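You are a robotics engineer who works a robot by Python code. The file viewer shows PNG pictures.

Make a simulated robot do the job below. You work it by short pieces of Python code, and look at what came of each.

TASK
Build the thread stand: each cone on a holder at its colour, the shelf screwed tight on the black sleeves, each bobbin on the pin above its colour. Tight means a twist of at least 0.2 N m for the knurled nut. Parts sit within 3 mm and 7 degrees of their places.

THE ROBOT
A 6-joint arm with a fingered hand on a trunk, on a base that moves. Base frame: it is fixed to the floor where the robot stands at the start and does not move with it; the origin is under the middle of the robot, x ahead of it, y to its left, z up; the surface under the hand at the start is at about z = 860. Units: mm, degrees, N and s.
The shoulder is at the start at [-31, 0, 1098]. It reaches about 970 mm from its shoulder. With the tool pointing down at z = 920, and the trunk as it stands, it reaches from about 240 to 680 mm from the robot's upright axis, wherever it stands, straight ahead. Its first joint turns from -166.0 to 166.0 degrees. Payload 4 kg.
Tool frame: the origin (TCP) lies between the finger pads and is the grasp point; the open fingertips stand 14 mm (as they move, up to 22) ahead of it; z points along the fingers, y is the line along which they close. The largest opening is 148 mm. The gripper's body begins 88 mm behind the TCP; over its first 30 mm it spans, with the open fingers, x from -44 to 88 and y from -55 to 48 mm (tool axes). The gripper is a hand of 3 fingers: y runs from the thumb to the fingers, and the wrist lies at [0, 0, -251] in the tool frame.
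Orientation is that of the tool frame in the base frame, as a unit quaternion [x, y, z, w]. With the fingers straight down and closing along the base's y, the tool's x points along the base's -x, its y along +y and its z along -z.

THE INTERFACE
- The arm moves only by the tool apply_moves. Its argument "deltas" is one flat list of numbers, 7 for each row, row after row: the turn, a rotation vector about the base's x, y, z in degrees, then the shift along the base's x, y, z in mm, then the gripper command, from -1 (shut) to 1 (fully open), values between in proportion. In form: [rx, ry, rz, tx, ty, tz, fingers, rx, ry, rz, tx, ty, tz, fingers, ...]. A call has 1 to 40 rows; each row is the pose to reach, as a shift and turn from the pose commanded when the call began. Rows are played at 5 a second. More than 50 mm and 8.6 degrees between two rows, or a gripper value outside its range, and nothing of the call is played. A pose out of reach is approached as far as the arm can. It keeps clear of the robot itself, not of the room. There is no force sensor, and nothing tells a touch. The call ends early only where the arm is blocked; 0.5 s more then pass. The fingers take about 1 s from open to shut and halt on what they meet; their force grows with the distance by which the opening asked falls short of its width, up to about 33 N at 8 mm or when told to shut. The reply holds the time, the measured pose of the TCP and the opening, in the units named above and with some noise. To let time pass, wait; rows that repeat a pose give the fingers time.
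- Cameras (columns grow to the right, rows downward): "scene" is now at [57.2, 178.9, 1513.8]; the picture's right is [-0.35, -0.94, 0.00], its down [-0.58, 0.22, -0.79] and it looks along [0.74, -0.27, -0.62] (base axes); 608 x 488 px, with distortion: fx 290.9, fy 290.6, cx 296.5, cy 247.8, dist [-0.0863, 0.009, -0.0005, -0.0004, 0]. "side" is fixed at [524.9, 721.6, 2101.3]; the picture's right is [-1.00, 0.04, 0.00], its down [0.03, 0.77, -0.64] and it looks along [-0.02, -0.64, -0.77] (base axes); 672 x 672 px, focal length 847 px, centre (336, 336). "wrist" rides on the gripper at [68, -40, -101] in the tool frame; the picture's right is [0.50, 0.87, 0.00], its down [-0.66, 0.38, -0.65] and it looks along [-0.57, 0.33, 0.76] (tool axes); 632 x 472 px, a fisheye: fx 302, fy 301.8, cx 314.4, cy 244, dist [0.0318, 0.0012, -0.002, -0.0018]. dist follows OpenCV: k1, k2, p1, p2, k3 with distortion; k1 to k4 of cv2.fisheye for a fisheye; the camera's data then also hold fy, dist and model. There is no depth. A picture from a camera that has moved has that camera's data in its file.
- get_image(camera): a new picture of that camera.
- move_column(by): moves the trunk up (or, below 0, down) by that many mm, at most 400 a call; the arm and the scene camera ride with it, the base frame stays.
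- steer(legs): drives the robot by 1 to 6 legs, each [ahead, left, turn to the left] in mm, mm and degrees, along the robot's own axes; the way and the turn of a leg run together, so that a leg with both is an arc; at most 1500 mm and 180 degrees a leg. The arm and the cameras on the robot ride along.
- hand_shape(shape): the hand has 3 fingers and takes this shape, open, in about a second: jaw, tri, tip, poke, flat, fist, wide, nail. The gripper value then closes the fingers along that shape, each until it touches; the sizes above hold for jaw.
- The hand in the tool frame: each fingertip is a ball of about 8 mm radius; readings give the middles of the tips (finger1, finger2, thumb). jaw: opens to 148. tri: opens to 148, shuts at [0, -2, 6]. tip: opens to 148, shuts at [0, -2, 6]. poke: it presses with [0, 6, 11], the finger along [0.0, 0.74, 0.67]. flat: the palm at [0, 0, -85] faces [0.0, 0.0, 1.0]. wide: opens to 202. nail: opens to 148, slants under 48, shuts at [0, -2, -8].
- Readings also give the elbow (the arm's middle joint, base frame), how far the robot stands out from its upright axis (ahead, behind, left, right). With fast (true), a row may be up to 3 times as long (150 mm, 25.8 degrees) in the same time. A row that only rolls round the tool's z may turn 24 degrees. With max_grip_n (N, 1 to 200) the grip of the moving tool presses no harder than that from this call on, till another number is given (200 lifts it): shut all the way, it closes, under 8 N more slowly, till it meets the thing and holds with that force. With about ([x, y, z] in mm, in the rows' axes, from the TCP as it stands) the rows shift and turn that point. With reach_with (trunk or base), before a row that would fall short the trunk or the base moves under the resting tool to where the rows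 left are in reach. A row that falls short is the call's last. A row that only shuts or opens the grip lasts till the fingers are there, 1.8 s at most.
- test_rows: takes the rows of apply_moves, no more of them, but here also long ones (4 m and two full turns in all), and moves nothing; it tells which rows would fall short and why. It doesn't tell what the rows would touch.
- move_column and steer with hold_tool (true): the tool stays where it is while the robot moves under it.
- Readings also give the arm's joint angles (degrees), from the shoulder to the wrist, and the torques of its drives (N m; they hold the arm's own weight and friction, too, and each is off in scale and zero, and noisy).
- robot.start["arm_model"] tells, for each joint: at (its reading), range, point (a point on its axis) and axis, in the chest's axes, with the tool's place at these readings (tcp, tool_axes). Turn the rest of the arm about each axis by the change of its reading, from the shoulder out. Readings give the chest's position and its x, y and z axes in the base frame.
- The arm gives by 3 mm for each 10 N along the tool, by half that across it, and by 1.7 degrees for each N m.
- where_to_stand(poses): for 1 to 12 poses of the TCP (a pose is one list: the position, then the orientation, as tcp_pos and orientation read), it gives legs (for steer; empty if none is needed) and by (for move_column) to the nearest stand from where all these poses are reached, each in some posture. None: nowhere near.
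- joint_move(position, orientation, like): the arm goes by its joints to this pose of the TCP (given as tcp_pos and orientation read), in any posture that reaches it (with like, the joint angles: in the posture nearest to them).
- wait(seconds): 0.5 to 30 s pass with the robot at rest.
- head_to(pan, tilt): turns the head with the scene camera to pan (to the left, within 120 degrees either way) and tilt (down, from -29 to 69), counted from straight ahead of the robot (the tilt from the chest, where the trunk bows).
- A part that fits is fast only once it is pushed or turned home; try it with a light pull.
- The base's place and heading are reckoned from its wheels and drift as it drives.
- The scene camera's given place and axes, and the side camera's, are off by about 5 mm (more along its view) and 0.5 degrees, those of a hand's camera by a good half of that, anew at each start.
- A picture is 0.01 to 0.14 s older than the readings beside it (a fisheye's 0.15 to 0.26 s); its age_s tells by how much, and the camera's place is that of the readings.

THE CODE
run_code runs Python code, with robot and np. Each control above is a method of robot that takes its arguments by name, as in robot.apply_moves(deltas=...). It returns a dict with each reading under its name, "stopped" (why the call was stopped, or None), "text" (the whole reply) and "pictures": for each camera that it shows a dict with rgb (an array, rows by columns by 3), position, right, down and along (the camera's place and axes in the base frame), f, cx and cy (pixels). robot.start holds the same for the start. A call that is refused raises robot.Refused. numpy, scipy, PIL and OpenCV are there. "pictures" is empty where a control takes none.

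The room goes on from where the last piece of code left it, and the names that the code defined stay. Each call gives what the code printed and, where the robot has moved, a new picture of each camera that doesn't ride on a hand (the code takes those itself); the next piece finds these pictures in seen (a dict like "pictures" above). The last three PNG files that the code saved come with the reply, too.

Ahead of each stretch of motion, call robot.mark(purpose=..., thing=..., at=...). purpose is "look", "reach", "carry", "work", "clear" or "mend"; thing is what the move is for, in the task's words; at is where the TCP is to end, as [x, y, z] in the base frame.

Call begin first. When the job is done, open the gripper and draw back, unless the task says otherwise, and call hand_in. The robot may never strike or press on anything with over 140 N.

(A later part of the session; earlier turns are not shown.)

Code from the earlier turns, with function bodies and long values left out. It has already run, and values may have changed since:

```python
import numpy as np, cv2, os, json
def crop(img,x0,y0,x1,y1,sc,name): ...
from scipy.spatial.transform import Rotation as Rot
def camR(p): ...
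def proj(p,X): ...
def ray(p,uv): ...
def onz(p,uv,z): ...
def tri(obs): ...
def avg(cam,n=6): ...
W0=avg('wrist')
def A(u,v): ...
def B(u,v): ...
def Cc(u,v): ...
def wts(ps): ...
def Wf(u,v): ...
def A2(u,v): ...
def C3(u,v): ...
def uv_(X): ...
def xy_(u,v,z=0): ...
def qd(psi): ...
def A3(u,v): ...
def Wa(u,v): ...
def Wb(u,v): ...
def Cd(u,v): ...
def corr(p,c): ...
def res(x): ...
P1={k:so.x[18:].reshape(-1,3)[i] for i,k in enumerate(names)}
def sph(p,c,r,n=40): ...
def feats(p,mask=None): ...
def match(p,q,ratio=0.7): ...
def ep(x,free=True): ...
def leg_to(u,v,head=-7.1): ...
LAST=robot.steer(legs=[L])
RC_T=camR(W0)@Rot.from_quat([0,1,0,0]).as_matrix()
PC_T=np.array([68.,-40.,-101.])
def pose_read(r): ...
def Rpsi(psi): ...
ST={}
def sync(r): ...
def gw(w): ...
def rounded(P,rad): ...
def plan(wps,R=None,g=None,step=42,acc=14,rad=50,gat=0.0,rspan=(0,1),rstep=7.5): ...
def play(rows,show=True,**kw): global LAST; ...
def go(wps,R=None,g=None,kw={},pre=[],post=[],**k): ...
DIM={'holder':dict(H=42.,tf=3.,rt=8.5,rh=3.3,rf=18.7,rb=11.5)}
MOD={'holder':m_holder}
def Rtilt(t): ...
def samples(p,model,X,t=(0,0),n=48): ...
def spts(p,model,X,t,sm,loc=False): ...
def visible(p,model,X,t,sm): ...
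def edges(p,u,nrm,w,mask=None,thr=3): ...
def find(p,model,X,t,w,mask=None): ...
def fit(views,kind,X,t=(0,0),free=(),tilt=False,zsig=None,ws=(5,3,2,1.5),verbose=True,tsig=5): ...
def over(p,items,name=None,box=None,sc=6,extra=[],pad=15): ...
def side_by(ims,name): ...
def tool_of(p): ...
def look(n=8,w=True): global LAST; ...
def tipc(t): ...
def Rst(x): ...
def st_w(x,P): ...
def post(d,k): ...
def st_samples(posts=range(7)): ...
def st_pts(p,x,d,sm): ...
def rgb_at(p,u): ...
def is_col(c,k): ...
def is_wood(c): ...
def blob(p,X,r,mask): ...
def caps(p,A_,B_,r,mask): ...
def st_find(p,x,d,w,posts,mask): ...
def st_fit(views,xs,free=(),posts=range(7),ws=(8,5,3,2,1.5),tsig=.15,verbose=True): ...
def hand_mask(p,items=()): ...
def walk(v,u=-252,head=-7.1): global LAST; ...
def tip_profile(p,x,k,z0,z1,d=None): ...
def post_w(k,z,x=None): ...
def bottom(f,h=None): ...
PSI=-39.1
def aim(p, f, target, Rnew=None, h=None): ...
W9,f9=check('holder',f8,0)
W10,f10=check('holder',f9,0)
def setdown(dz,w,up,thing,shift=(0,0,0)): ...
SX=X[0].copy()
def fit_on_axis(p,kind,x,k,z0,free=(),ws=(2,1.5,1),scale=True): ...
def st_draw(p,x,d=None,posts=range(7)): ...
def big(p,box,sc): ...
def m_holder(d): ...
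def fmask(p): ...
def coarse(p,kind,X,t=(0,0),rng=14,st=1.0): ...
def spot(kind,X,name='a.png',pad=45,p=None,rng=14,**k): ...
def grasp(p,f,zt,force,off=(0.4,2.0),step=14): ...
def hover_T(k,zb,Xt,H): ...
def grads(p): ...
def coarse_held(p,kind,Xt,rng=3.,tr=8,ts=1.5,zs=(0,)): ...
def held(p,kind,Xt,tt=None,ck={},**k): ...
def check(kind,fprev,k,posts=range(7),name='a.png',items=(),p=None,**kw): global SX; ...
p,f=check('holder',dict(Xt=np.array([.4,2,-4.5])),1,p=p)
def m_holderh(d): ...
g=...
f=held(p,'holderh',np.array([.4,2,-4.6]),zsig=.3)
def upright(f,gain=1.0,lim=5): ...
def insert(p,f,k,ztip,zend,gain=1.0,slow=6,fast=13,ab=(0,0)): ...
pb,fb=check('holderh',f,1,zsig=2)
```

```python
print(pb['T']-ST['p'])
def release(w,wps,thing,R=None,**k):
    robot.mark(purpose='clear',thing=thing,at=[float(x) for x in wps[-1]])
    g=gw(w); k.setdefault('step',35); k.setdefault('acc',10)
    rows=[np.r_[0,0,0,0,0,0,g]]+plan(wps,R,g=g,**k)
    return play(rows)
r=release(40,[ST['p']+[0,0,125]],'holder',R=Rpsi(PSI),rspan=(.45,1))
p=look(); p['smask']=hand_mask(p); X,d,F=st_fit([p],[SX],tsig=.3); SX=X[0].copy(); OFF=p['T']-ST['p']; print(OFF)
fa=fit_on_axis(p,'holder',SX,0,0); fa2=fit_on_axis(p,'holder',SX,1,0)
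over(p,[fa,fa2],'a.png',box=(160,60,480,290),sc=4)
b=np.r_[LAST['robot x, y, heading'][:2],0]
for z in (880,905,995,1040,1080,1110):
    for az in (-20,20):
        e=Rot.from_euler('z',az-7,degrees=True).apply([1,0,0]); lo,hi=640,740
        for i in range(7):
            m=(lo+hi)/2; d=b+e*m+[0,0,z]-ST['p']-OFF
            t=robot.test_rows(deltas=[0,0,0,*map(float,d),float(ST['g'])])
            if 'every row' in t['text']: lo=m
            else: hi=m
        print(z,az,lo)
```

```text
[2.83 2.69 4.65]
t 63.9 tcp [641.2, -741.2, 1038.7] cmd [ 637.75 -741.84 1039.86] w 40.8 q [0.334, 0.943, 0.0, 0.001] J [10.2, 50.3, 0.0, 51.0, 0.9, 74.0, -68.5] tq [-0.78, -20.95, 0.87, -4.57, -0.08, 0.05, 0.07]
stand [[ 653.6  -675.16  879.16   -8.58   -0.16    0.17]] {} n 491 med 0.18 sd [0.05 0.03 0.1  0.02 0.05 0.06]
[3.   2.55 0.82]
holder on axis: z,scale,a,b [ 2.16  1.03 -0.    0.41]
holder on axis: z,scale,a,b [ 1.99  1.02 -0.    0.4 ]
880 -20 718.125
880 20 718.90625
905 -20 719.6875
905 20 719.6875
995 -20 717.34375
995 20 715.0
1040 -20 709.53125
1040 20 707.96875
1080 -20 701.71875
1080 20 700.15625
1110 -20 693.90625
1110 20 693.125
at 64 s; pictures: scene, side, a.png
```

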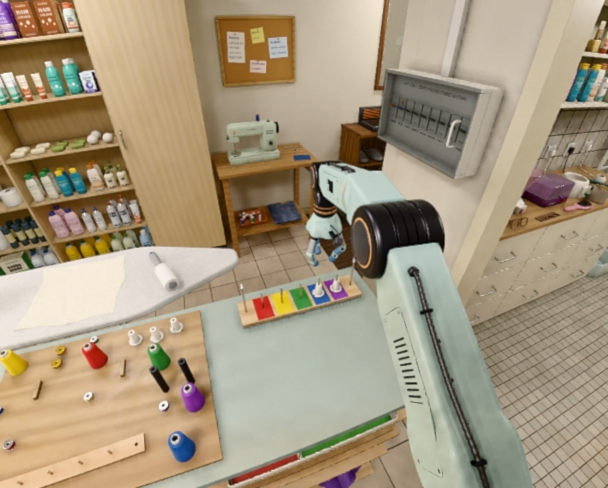

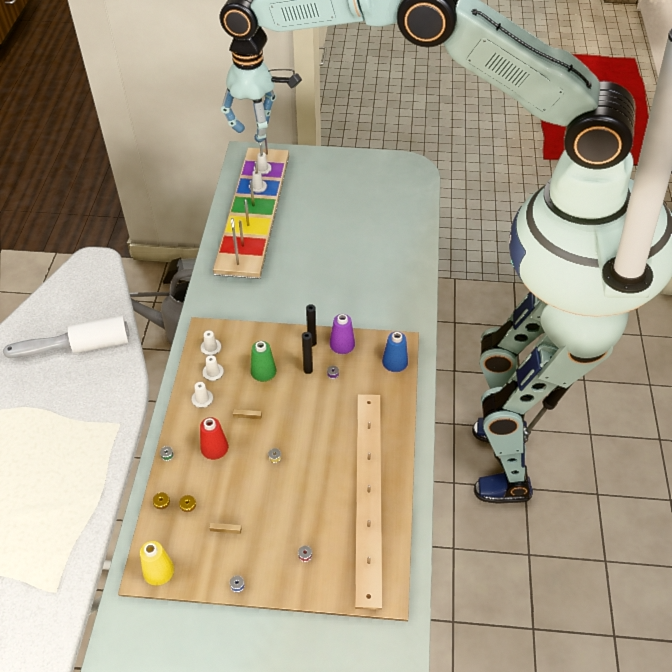

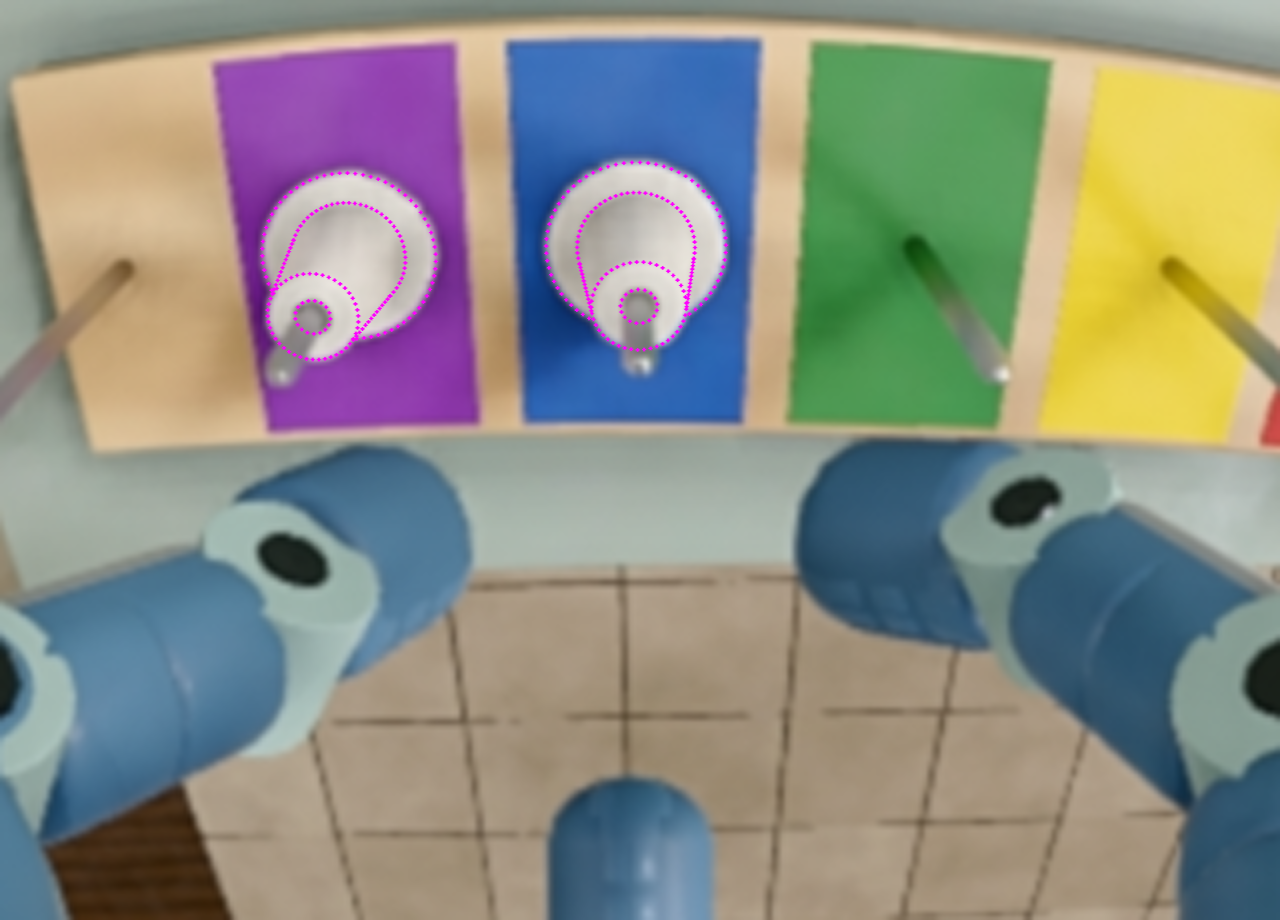

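```python
robot.mark(purpose='reach',thing='holder',at=[724,-288,906])
r=walk(-400,-250)
def resync():
    # the commanded pose after a walk, from the readings
    ST['p']=np.array(LAST['tcp_pos'],float)
resync(); OFF=np.array([0.5,0.5,0.5])
T=P1['h1']+[0,0,34]-OFF
r=go([[T[0]-10,T[1]-10,1040],T],Rpsi(PSI),g=gw(44),rad=70)
p,f=spot('holder',P1['h1'])
```

```text
leg [4.8, 178.2, 0.2] t 67.0 base [  31.7 -365.7   -6.8] [-250.81 -399.77] stopped None
tcp [667.2, -558.7, 1039.3] cmd [ 665.77 -559.81 1039.86]
t 69.8 tcp [724.1, -288.0, 943.7] cmd [ 723.04 -288.94  944.11] w 44.7 q [0.336, 0.942, -0.001, -0.001] J [-13.2, 64.3, 0.0, 38.9, -1.3, 72.4, -44.1] tq [-1.03, -22.42, 0.97, -4.87, -0.01, 0.15, -0.02]
holder X [ 724.89 -291.11  911.81] t [-0.  0.] {} n 178 med 0.14 sd [0.09 0.03 0.18 0.   0.  ]
 rel tool [  0.65  -4.24 -34.02]
at 70 s; pictures: scene, side, a.png
```

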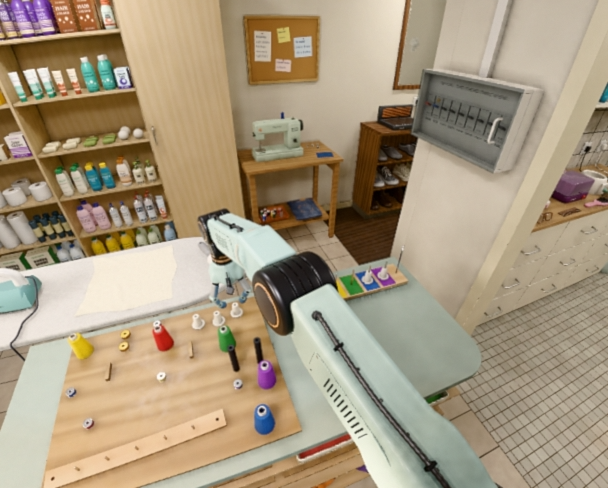

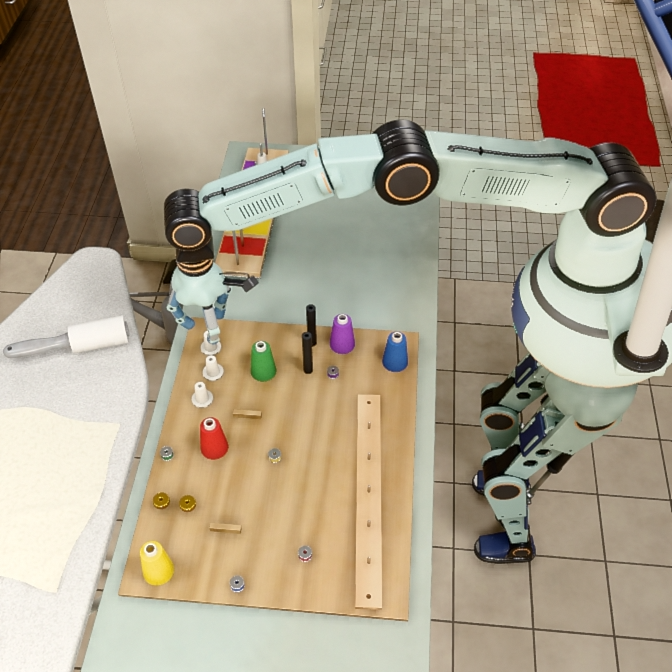

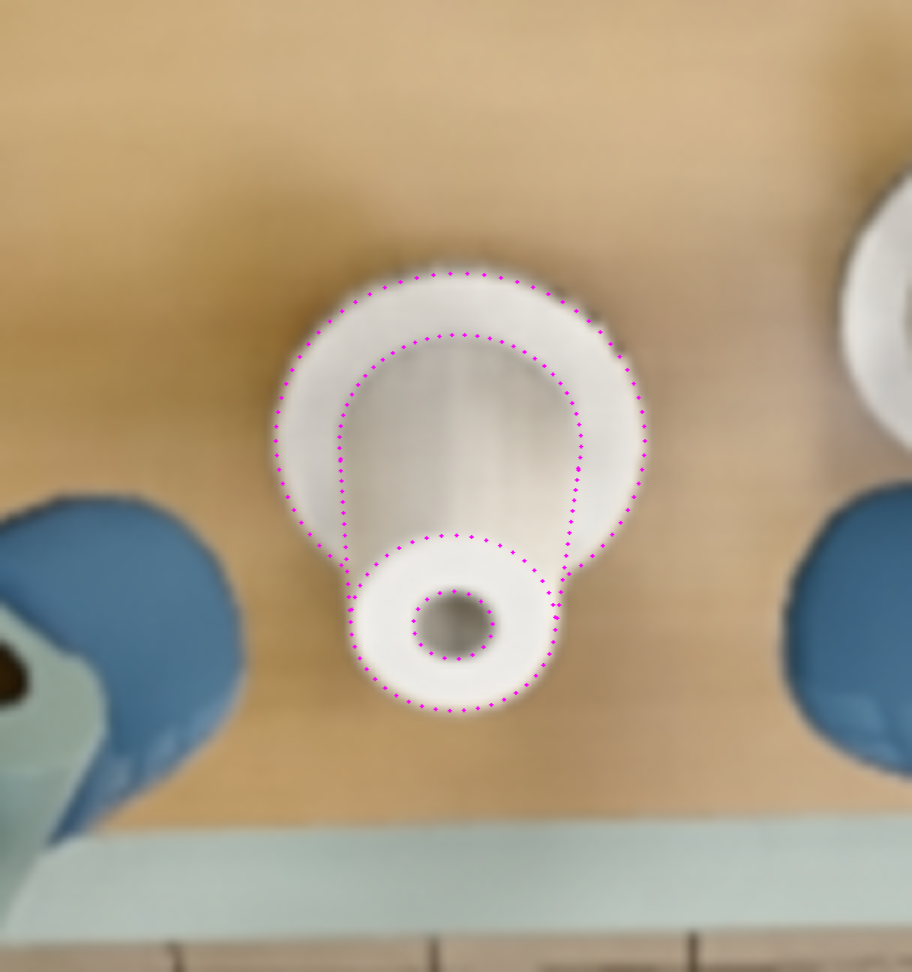

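```python
pt=dict(W0); pt['position']=PC_T; pt['right'],pt['down'],pt['along']=RC_T
def onplane(uv,ang,off):
    e=np.array([np.cos(np.radians(ang)),np.sin(np.radians(ang)),0]); n=np.array([-e[1],e[0],0]); n*=np.sign(n@PC_T)
    d=ray(pt,uv)[0]; t=(off-n@PC_T)/(n@d); X=PC_T+t*d; return np.array([X@e,X[2]])
for w,rp,rd,lp,ld in [(148,(1064,453),(1020,310),(211,450),(244,311)),(59,(1008,453),(876,353),(254,450),(423,383)),(44,(966,458),(828,372),(293,455),(465,399)),(14,(908,471),(773,394),(375,472),(541,429))]:
    print(w,'f1 PIP',onplane(Wf(*rp),30,9),'DIP',onplane(Wf(*rd),30,9),'thumb PIP',onplane(Wf(*lp),270,9),'DIP',onplane(Wf(*ld),270,9))
g2=fit([p],'holder',coarse(p,'holder',P1['h2'])); print(uv_(g2['X'])-uv_(f['X']))
over(p,[f,g2],'a.png',box=(0,0,632,472),sc=2);
```

```text
148 f1 PIP [ 66.72 -50.5 ] DIP [ 77.85 -19.19] thumb PIP [ 66.02 -49.49] DIP [ 77.75 -19.74]
59 f1 PIP [ 60.39 -46.61] DIP [ 52.5  -13.96] thumb PIP [ 61.18 -46.5 ] DIP [ 44.99 -18.15]
44 f1 PIP [ 55.15 -44.44] DIP [ 43.59 -13.35] thumb PIP [ 56.32 -44.54] DIP [ 37.5 -17.5]
14 f1 PIP [ 47.34 -42.43] DIP [ 33.27 -12.67] thumb PIP [ 45.39 -41.47] DIP [ 23.49 -16.51]
holder X [ 717.64 -232.    911.23] t [-0. -0.] {} n 147 med 0.1 sd [0.08 0.05 0.2  0.   0.  ]
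[-14.5   57.76]
at 70 s; pictures: a.png
```

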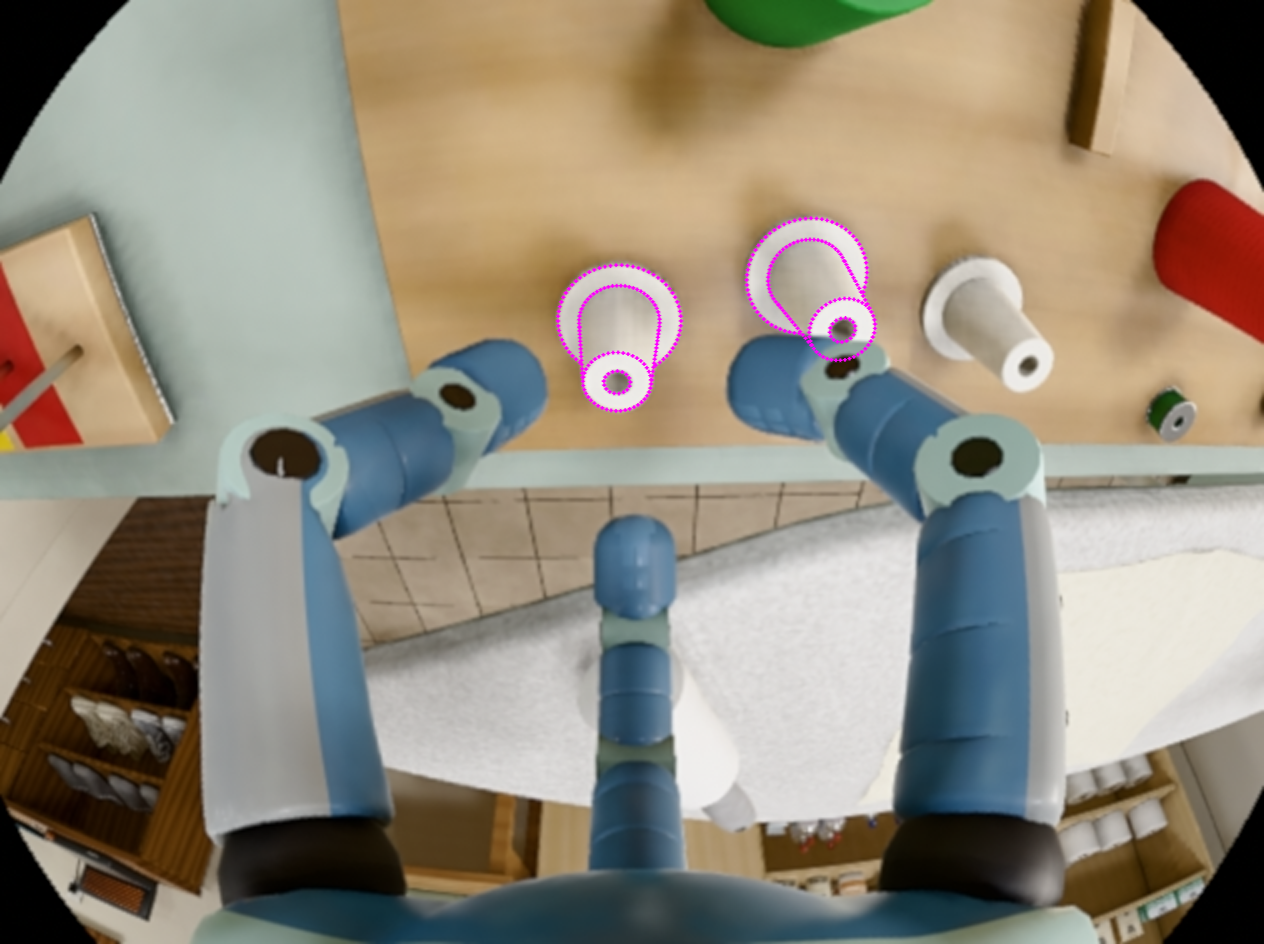

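```python
def hand_mask(p,items=()):
    m=np.zeros(p['rgb'].shape[:2],np.uint8); W=lambda v:p['T']+p['Rt'].apply(v)
    for t,ang in zip(p['tips'],(30,150,270)):
        e=np.array([np.cos(np.radians(ang)),np.sin(np.radians(ang)),0]); r=np.hypot(t[0],t[1]); rr=[15,30,38,82]
        Pp=e*np.interp(r,rr,[46.5,55.5,61,66.5])+[0,0,np.interp(r,rr,[-42,-44.5,-46.5,-50])]
        Dp=e*np.interp(r,rr,[33,43.6,52.5,78])+[0,0,np.interp(r,rr,[-12.7,-13.4,-14,-19])] if ang!=270 else e*np.interp(r,rr,[24.5,37.5,45,78])+[0,0,np.interp(r,rr,[-16.5,-17.5,-18,-19.7])]
        caps(p,W(t),W(Dp),11,m); caps(p,W(Dp),W(Pp),12,m); caps(p,W(Pp),W(e*32+[0,0,-85]),13,m)
    for f in items:
        R=Rtilt(f['t']); a=np.linspace(0,2*np.pi,24)
        for z0,z1,r0,r1 in f['mo'][2]:
            P=np.r_[np.c_[(r0+1)*np.cos(a),(r0+1)*np.sin(a),0*a+z0-.5],np.c_[(r1+1)*np.cos(a),(r1+1)*np.sin(a),0*a+z1+.5]]
            cv2.fillConvexPoly(m,cv2.convexHull(proj(p,P@R.T+f['X']).round().astype(np.int32)),1)
    yy,xx=np.mgrid[:m.shape[0],:m.shape[1]]; m[np.hypot(xx-314.4,yy-244)>335]=1
    return m>0
def grasp(p,f,zt,force,off=(0.2,1.2),step=14,w=None):
    d=f['X']-p['Rt'].apply([off[0],off[1],zt])-p['T']; T=ST['p']+d
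    rows=plan([T+[0,0,-d[2]*.55],T],g=None if w is None else gw(w),rad=8,step=step,acc=6); rows.append(np.r_[rows[-1][:6],-1])
    r=play(rows,max_grip_n=force); print(' tips',r['fingertips'],tipc(r['fingertips'])); return r
P1['h2']=g2['X']
r=grasp(p,f,-4.5,10,w=36)
robot.mark(purpose='carry',thing='holder',at=[float(x) for x in post_w(2,35)])
T=hover_T(2,80,[.4,2,-4.5],40)
mid=(ST['p']+T)/2; mid=xy_(350,-450,1045)
r=go([[ST['p'][0]-8,ST['p'][1]-3,1030],mid,[T[0]-3,T[1],1040],T],rad=60)
p,f=check('holderh',dict(Xt=np.array([.4,2,-4.7])),2,zsig=.4)
```

```text
t 73.1 tcp [723.5, -292.6, 906.0] cmd [ 723.1  -294.25  905.59] w 15.8 q [0.336, 0.942, -0.001, -0.001] J [-12.7, 66.8, 0.0, 40.2, -1.2, 68.5, -44.5] tq [-1.47, -22.23, 0.95, -4.61, -0.05, 0.12, 0.03]
 tips [[13.4, 6.5, 4.9], [-14.6, 8.3, 5.2], [0.1, -13.0, 5.0]] (array([-0.95,  2.  ]), np.float64(15.036359483256337), np.float64(5.033333333333334))
t 76.7 tcp [652.5, -676.3, 993.1] cmd [ 652.5  -677.12  994.16] w 15.8 q [0.336, 0.942, -0.001, -0.001] J [19.9, 60.6, 0.0, 38.5, 1.5, 76.6, -77.8] tq [-0.33, -22.62, 0.94, -4.54, -0.13, 0.1, 0.09]
holderh X [ 654.35 -674.41  999.8 ] t [-0.95  0.85] {} n 93 med 0.13 sd [0.2  0.04 0.25 0.11 0.18]
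 in tool [-1.01  2.51 -4.78] axis at tips [-0.99  2.3 ] tips [-0.95  2.  ] 15.0 score 3.1
stand [[ 653.9  -673.63  879.6    -8.52   -0.03    0.27]] {} n 471 med 0.18 sd [0.04 0.03 0.07 0.02 0.04 0.05]
bottom rel post (a,b,z) [-0.29 -1.55 80.21] lean deg (a,b) [0.44 0.99]
at 77 s; pictures: scene, side, a.png
```

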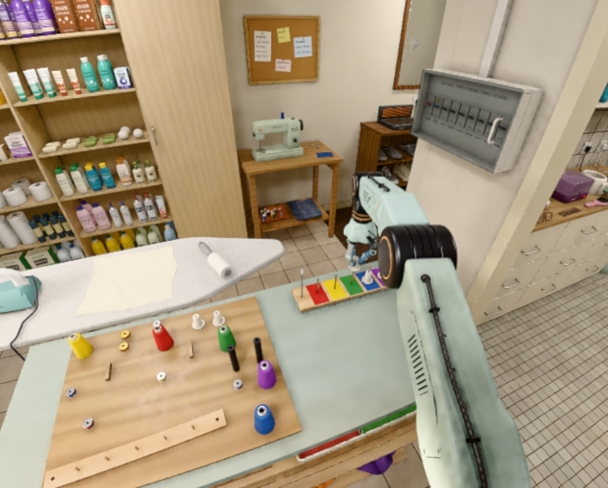

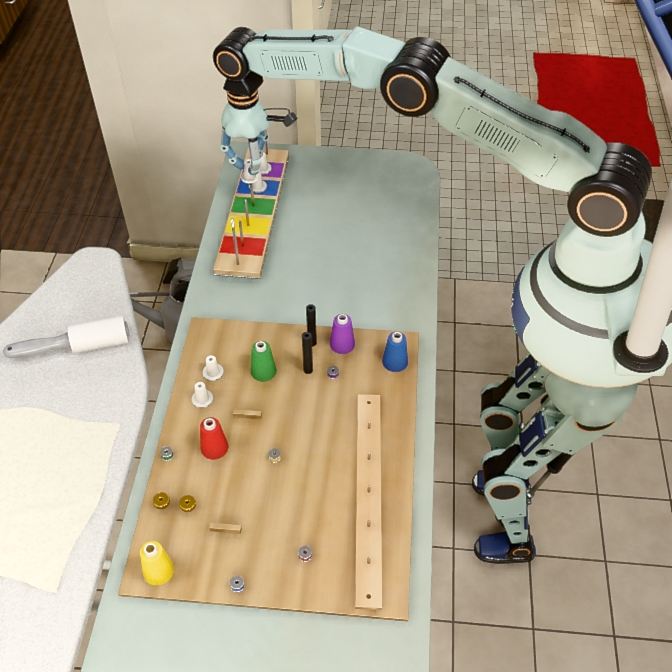

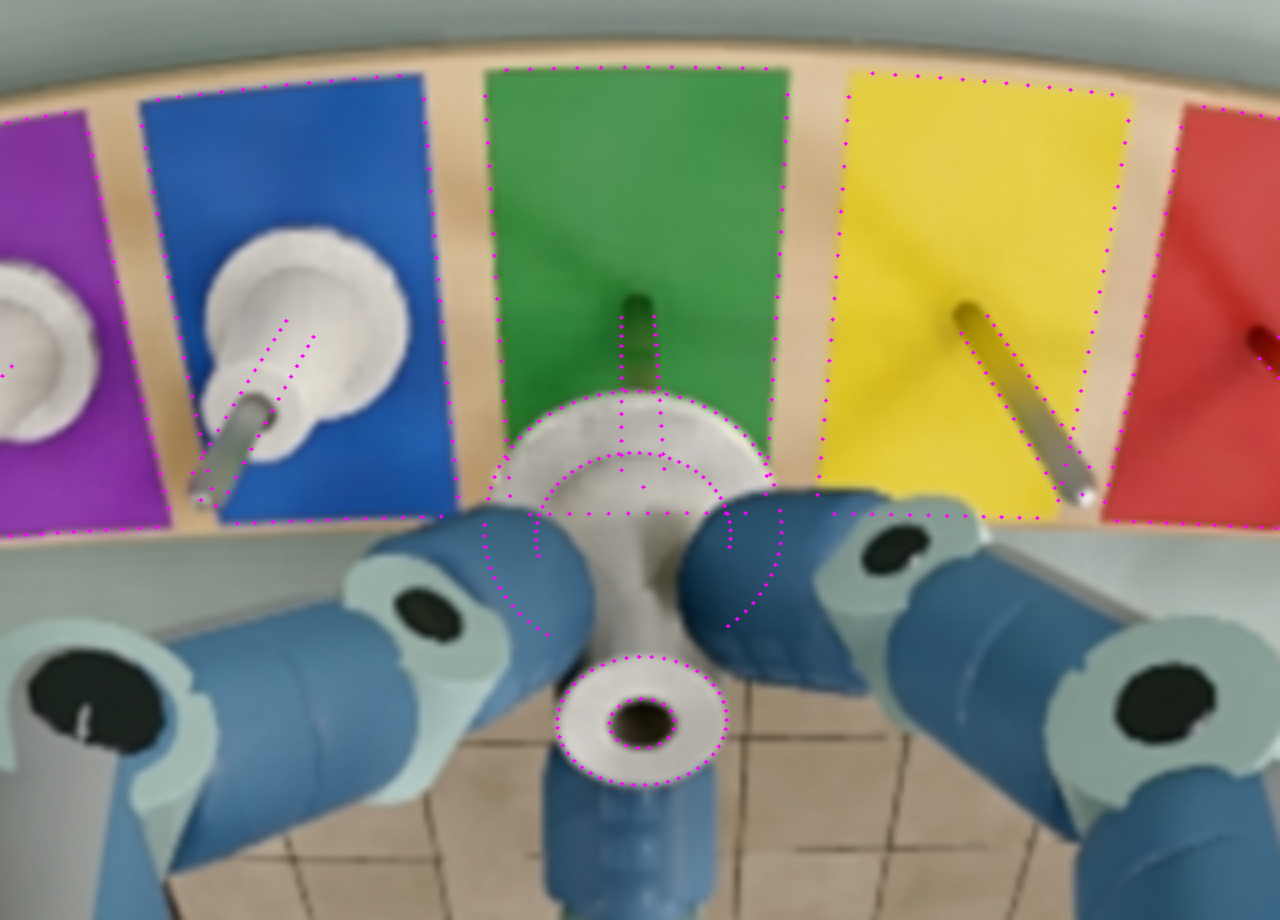

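```python
def seated(p,f,k,ztol=3.5,tol=1.8):
    e=Rst(SX).T@(bottom(f)-post_w(k,0)); return np.hypot(e[0],e[1])<tol and -2<e[2]<ztol
r=insert(p,f,2,70,1.5)
pb,fb=check('holderh',f,2,zsig=1,name='b.png')
if seated(pb,fb,2):
    r=release(38,[ST['p']+[0,0,80]],'holder')
    robot.mark(purpose='reach',thing='holder',at=[float(x) for x in P1['h2']])
    T=P1['h2']+[0,0,34]-OFF
    r=go([ST['p']+[0,0,45],[T[0]-5,T[1]-10,1040],T],Rpsi(PSI),rad=45)
    p,f=spot('holder',P1['h2'])
```

```text
t 79.9 tcp [652.2, -676.2, 916.9] cmd [ 652.12 -676.26  915.41] w 15.7 q [0.334, 0.942, 0.009, 0.007] J [20.1, 64.7, 0.0, 43.2, 3.0, 67.3, -78.8] tq [-0.2, -21.06, 1.08, -4.53, 0.05, -0.23, 0.03]
holderh X [ 654.99 -673.13  923.07] t [-0.24  0.06] {} n 88 med 0.13 sd [0.25 0.04 0.33 0.11 0.19]
 in tool [-0.93  2.45 -5.32] axis at tips [-0.87  2.17] tips [-0.95  2.  ] 15.0 score 3.1
stand [[ 655.1  -673.65  881.24   -8.57   -0.08    0.23]] {} n 282 med 0.26 sd [0.04 0.04 0.05 0.02 0.03 0.07]
bottom rel post (a,b,z) [-0.21  0.32  1.83] lean deg (a,b) [-0.19  0.13]
t 83.0 tcp [652.6, -675.4, 995.4] cmd [ 652.12 -676.26  995.41] w 39.7 q [0.335, 0.942, 0.01, 0.008] J [20.3, 59.6, 0.0, 40.1, 2.9, 75.3, -78.5] tq [0.31, -21.43, 0.88, -4.76, -0.07, 0.12, -0.01]
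t 86.8 tcp [718.0, -231.1, 944.4] cmd [ 717.14 -232.5   944.73] w 39.7 q [0.336, 0.942, 0.002, 0.001] J [-17.8, 64.6, 0.0, 38.5, -1.4, 72.3, -39.4] tq [-1.64, -22.47, 0.88, -4.61, -0.03, 0.07, -0.02]
holder X [ 718.12 -230.41  911.28] t [-0. -0.] {} n 177 med 0.12 sd [0.09 0.03 0.17 0.   0.  ]
 rel tool [  0.17  -1.42 -33.73]
at 87 s; pictures: scene, side, b.png, a.png
```

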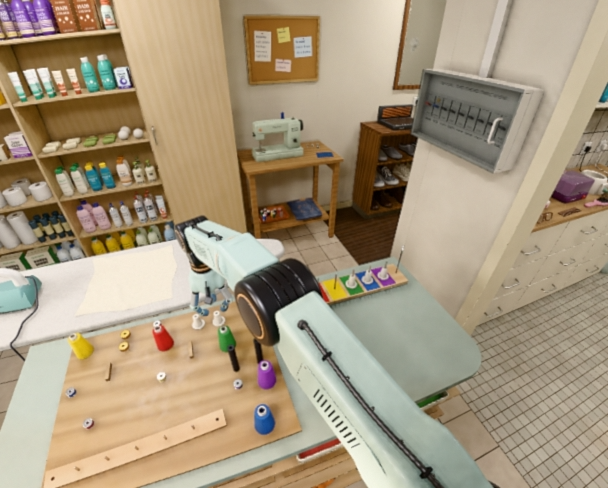

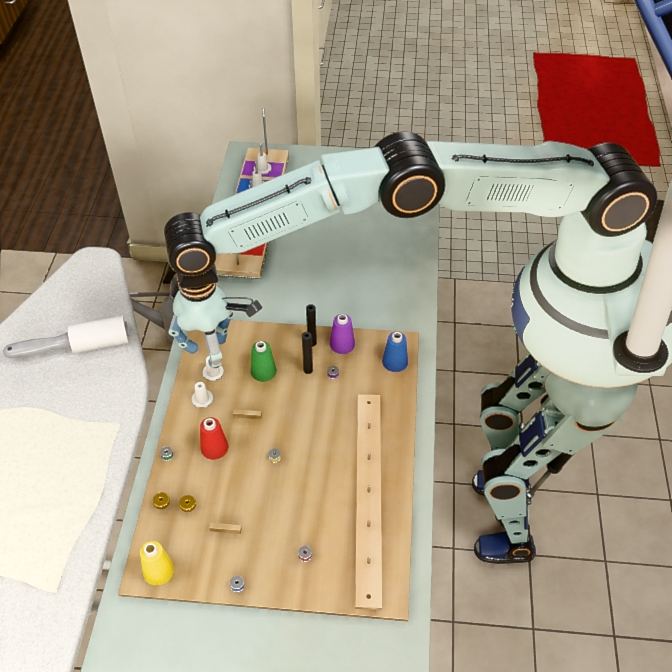

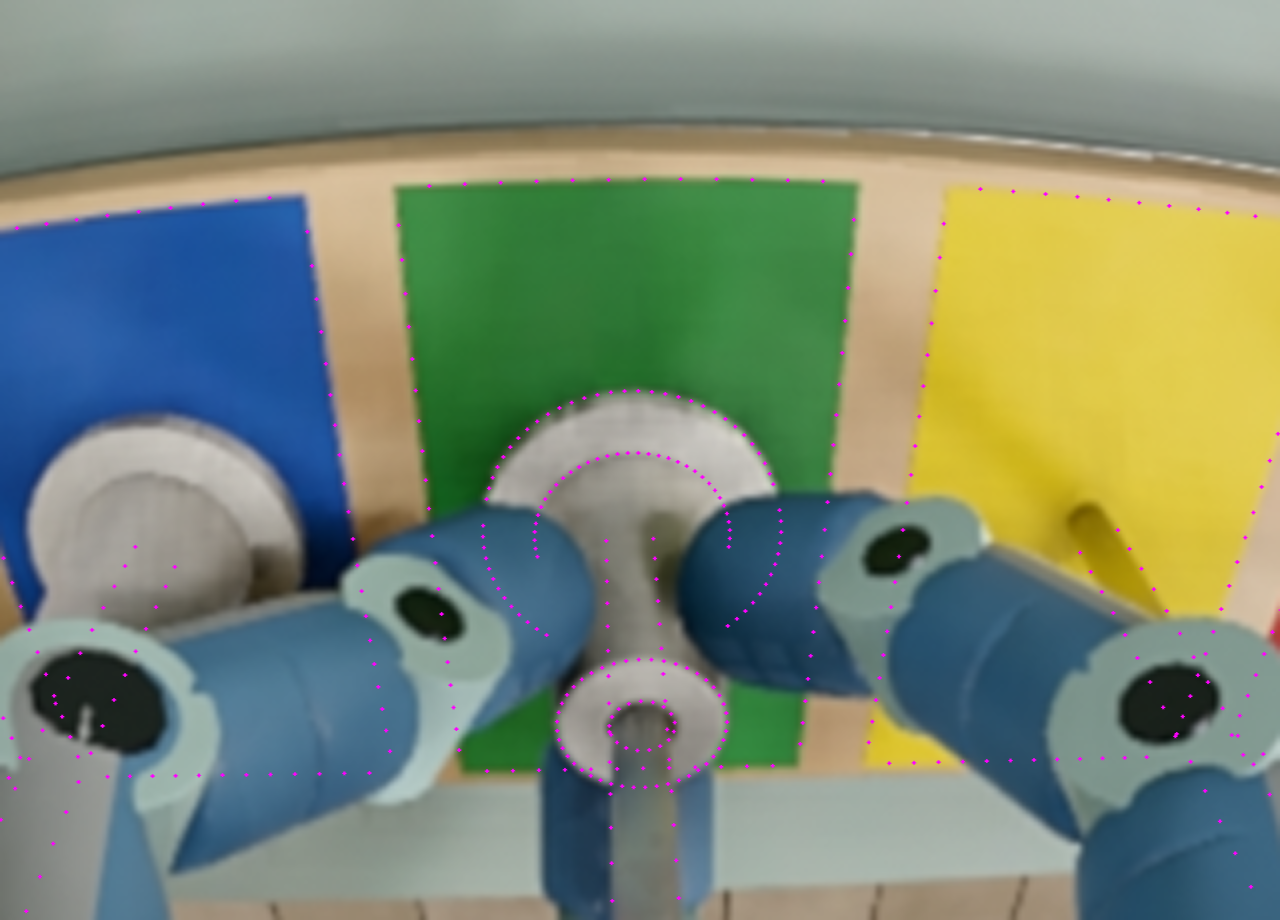

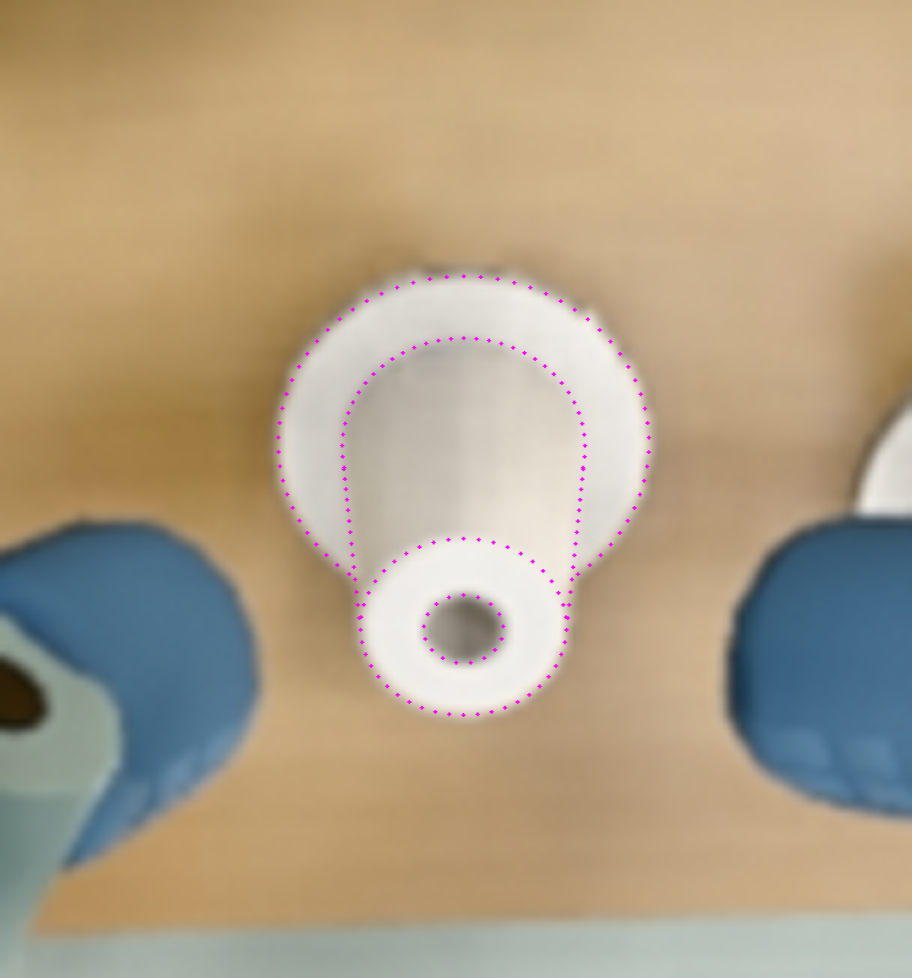

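```python
g3=fit([p],'holder',coarse(p,'holder',P1['h3'])); P1['h3']=g3['X']; PH2=p
r=grasp(p,f,-4.5,10)
robot.mark(purpose='carry',thing='holder',at=[float(x) for x in post_w(3,35)])
T=hover_T(3,80,[-.5,2.3,-4.5],40)
r=go([[ST['p'][0]-8,ST['p'][1]-3,1035],xy_(345,-450,1050),[T[0]-3,T[1],1045],T],rad=55)
p,f=check('holderh',dict(Xt=np.array([.4,2,-4.7])),3,zsig=.4)
```

```text
holder X [ 735.62 -166.5   892.56] t [-0. -0.] {} n 82 med 0.32 sd [0.34 0.2  0.65 0.   0.  ]
t 90.3 tcp [718.0, -234.2, 905.4] cmd [ 716.73 -234.96  906.49] w 13.9 q [0.336, 0.942, 0.002, 0.001] J [-17.4, 67.1, 0.0, 39.5, -1.4, 68.7, -39.7] tq [-1.6, -22.06, 0.97, -4.91, -0.07, 0.1, -0.01]
 tips [[14.8, 8.2, 5.0], [-14.4, 8.2, 5.2], [0.3, -9.3, 5.0]] (array([0.2 , 5.54]), np.float64(14.840336923399011), np.float64(5.066666666666666))
t 94.0 tcp [663.9, -612.2, 995.4] cmd [ 662.64 -613.14  996.11] w 14.8 q [0.335, 0.942, 0.003, 0.002] J [14.7, 55.7, 0.0, 47.7, 1.4, 71.9, -72.6] tq [0.01, -21.45, 1.0, -4.45, -0.11, 0.09, 0.01]
holderh X [ 667.49 -607.26 1000.99] t [-0.31  0.29] {} n 89 med 0.11 sd [0.19 0.04 0.23 0.11 0.17]
 in tool [ 0.46  4.84 -4.46] axis at tips [0.48 4.71] tips [0.2  5.54] 14.8 score 2.96
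stand [[ 654.92 -674.99  880.03   -8.59    0.01    0.19]] {} n 449 med 0.16 sd [0.04 0.03 0.08 0.02 0.04 0.05]
bottom rel post (a,b,z) [ 1.88  5.57 80.99] lean deg (a,b) [0.06 0.33]
at 94 s; pictures: scene, side, a.png
```

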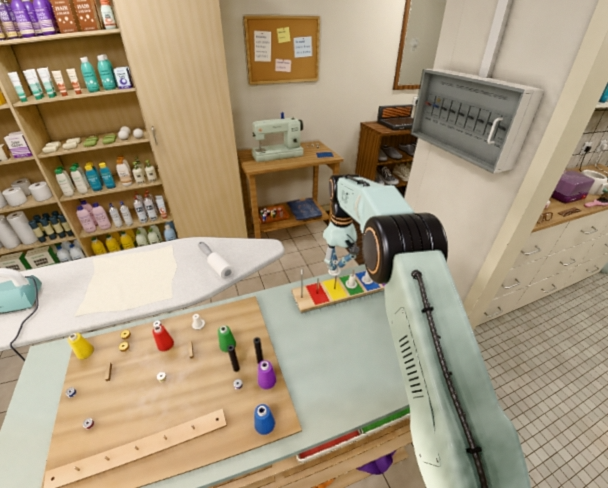

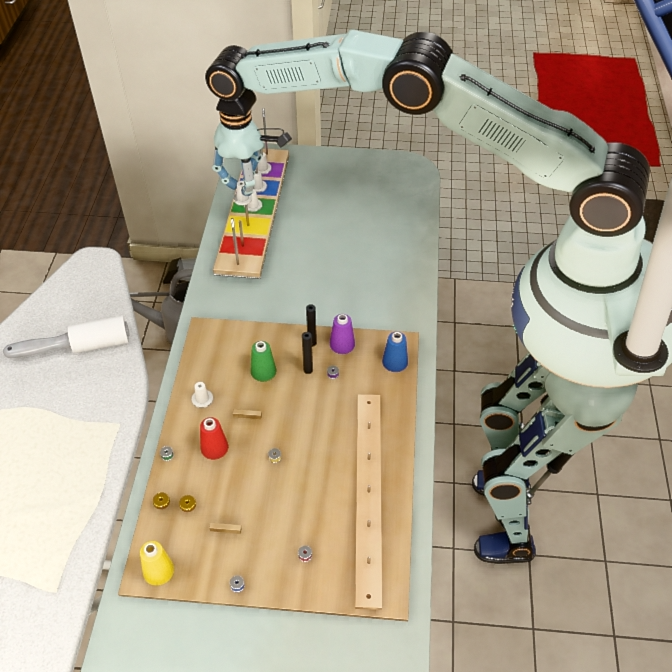

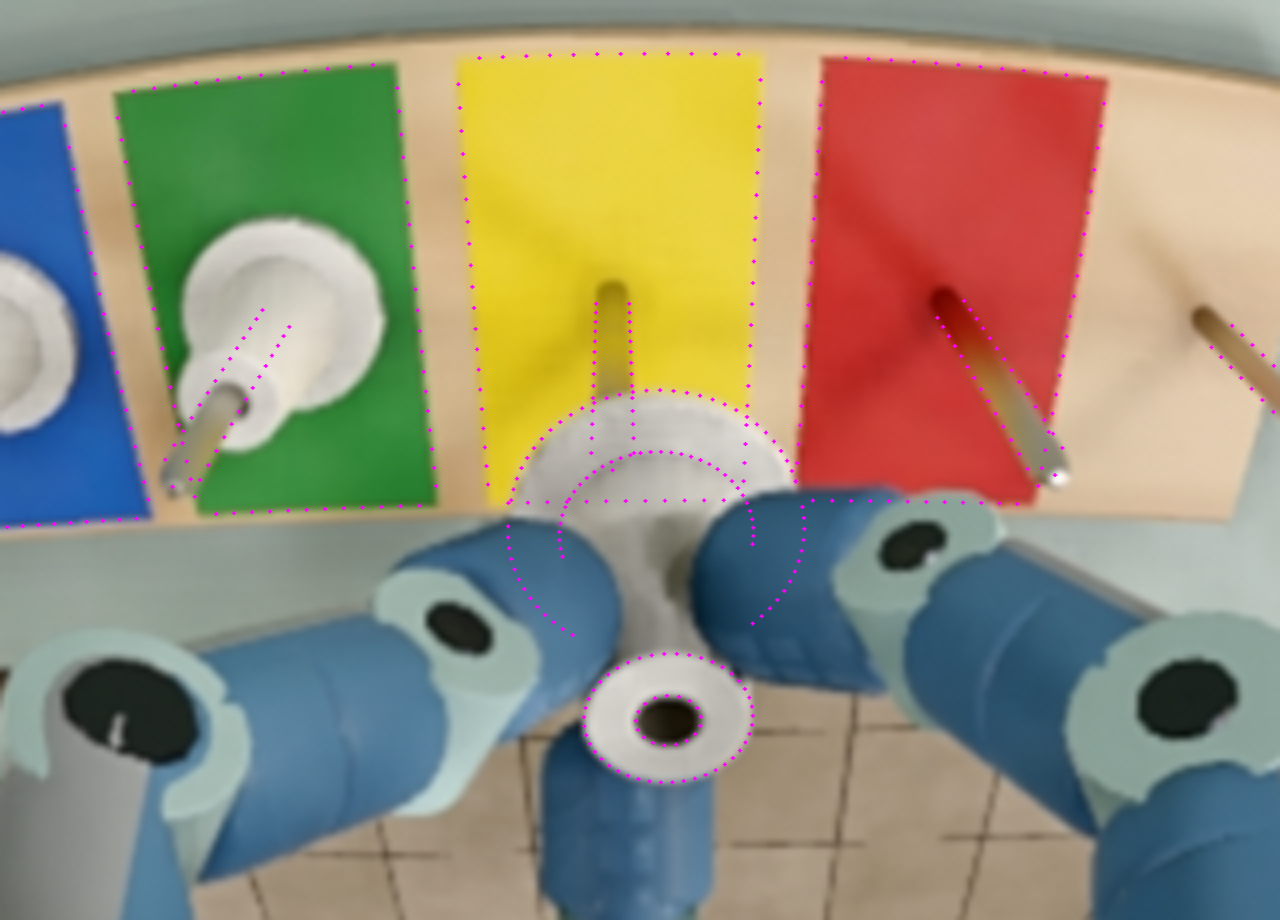

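```python
P1['h3']=np.array([733,-172,911.])
r=insert(p,f,3,70,1.5)
pb,fb=check('holderh',f,3,zsig=1,name='b.png')
if seated(pb,fb,3):
    r=release(38,[ST['p']+[0,0,122]],'holder',R=Rpsi(PSI),rspan=(.5,1))
    robot.mark(purpose='reach',thing='holder',at=[float(x) for x in P1['h3']])
    r=walk(-280,-250); resync()
    T=P1['h3']+[0,0,34]-OFF
    r=go([[T[0]-8,T[1]-10,1038],T],Rpsi(PSI),rad=70)
    p,f=spot('holder',P1['h3'])
```

```text
t 97.2 tcp [660.5, -617.6, 917.3] cmd [ 659.51 -618.55  916.59] w 14.9 q [0.336, 0.942, 0.003, 0.002] J [15.1, 60.7, 0.0, 51.0, 1.6, 63.7, -73.3] tq [0.46, -19.73, 1.12, -3.9, -0.24, 0.08, 0.05]
holderh X [ 663.46 -612.12  922.07] t [-0.23 -0.01] {} n 87 med 0.15 sd [0.28 0.05 0.36 0.13 0.21]
 in tool [ 0.22  5.29 -3.86] axis at tips [0.23 5.2 ] tips [0.2  5.54] 14.8 score 2.92
stand [[ 654.56 -673.93  880.63   -8.6     0.01    0.1 ]] {} n 270 med 0.19 sd [0.03 0.04 0.05 0.02 0.03 0.06]
bottom rel post (a,b,z) [-0.42 -0.71  1.45] lean deg (a,b) [-0.15  0.22]
t 100.3 tcp [659.1, -618.0, 1038.8] cmd [ 659.51 -618.55 1038.59] w 37.1 q [0.336, 0.942, 0.003, 0.002] J [15.4, 53.6, 0.0, 45.0, 1.5, 76.7, -73.2] tq [0.19, -20.63, 0.8, -4.86, -0.07, 0.14, -0.01]
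leg [1.1, 119.6, -0.3] t 101.9 base [  51.1 -245.8   -6.9] [-246.38 -278.39] stopped None
tcp [673.7, -501.6, 1038.1] cmd [ 678.46 -499.95 1038.59]
t 104.8 tcp [732.1, -174.6, 943.7] cmd [ 732.5 -172.5  944.5] w 37.1 q [0.338, 0.941, 0.002, 0.002] J [-13.0, 61.7, 0.0, 44.2, -1.0, 69.4, -44.2] tq [-0.87, -22.61, 0.98, -4.66, 0.01, 0.04, -0.03]
holder X [ 733.97 -172.65  911.04] t [-0.  0.] {} n 177 med 0.14 sd [0.09 0.03 0.18 0.   0.  ]
 rel tool [  1.3    1.   -33.71]
at 105 s; pictures: scene, side, b.png, a.png
```

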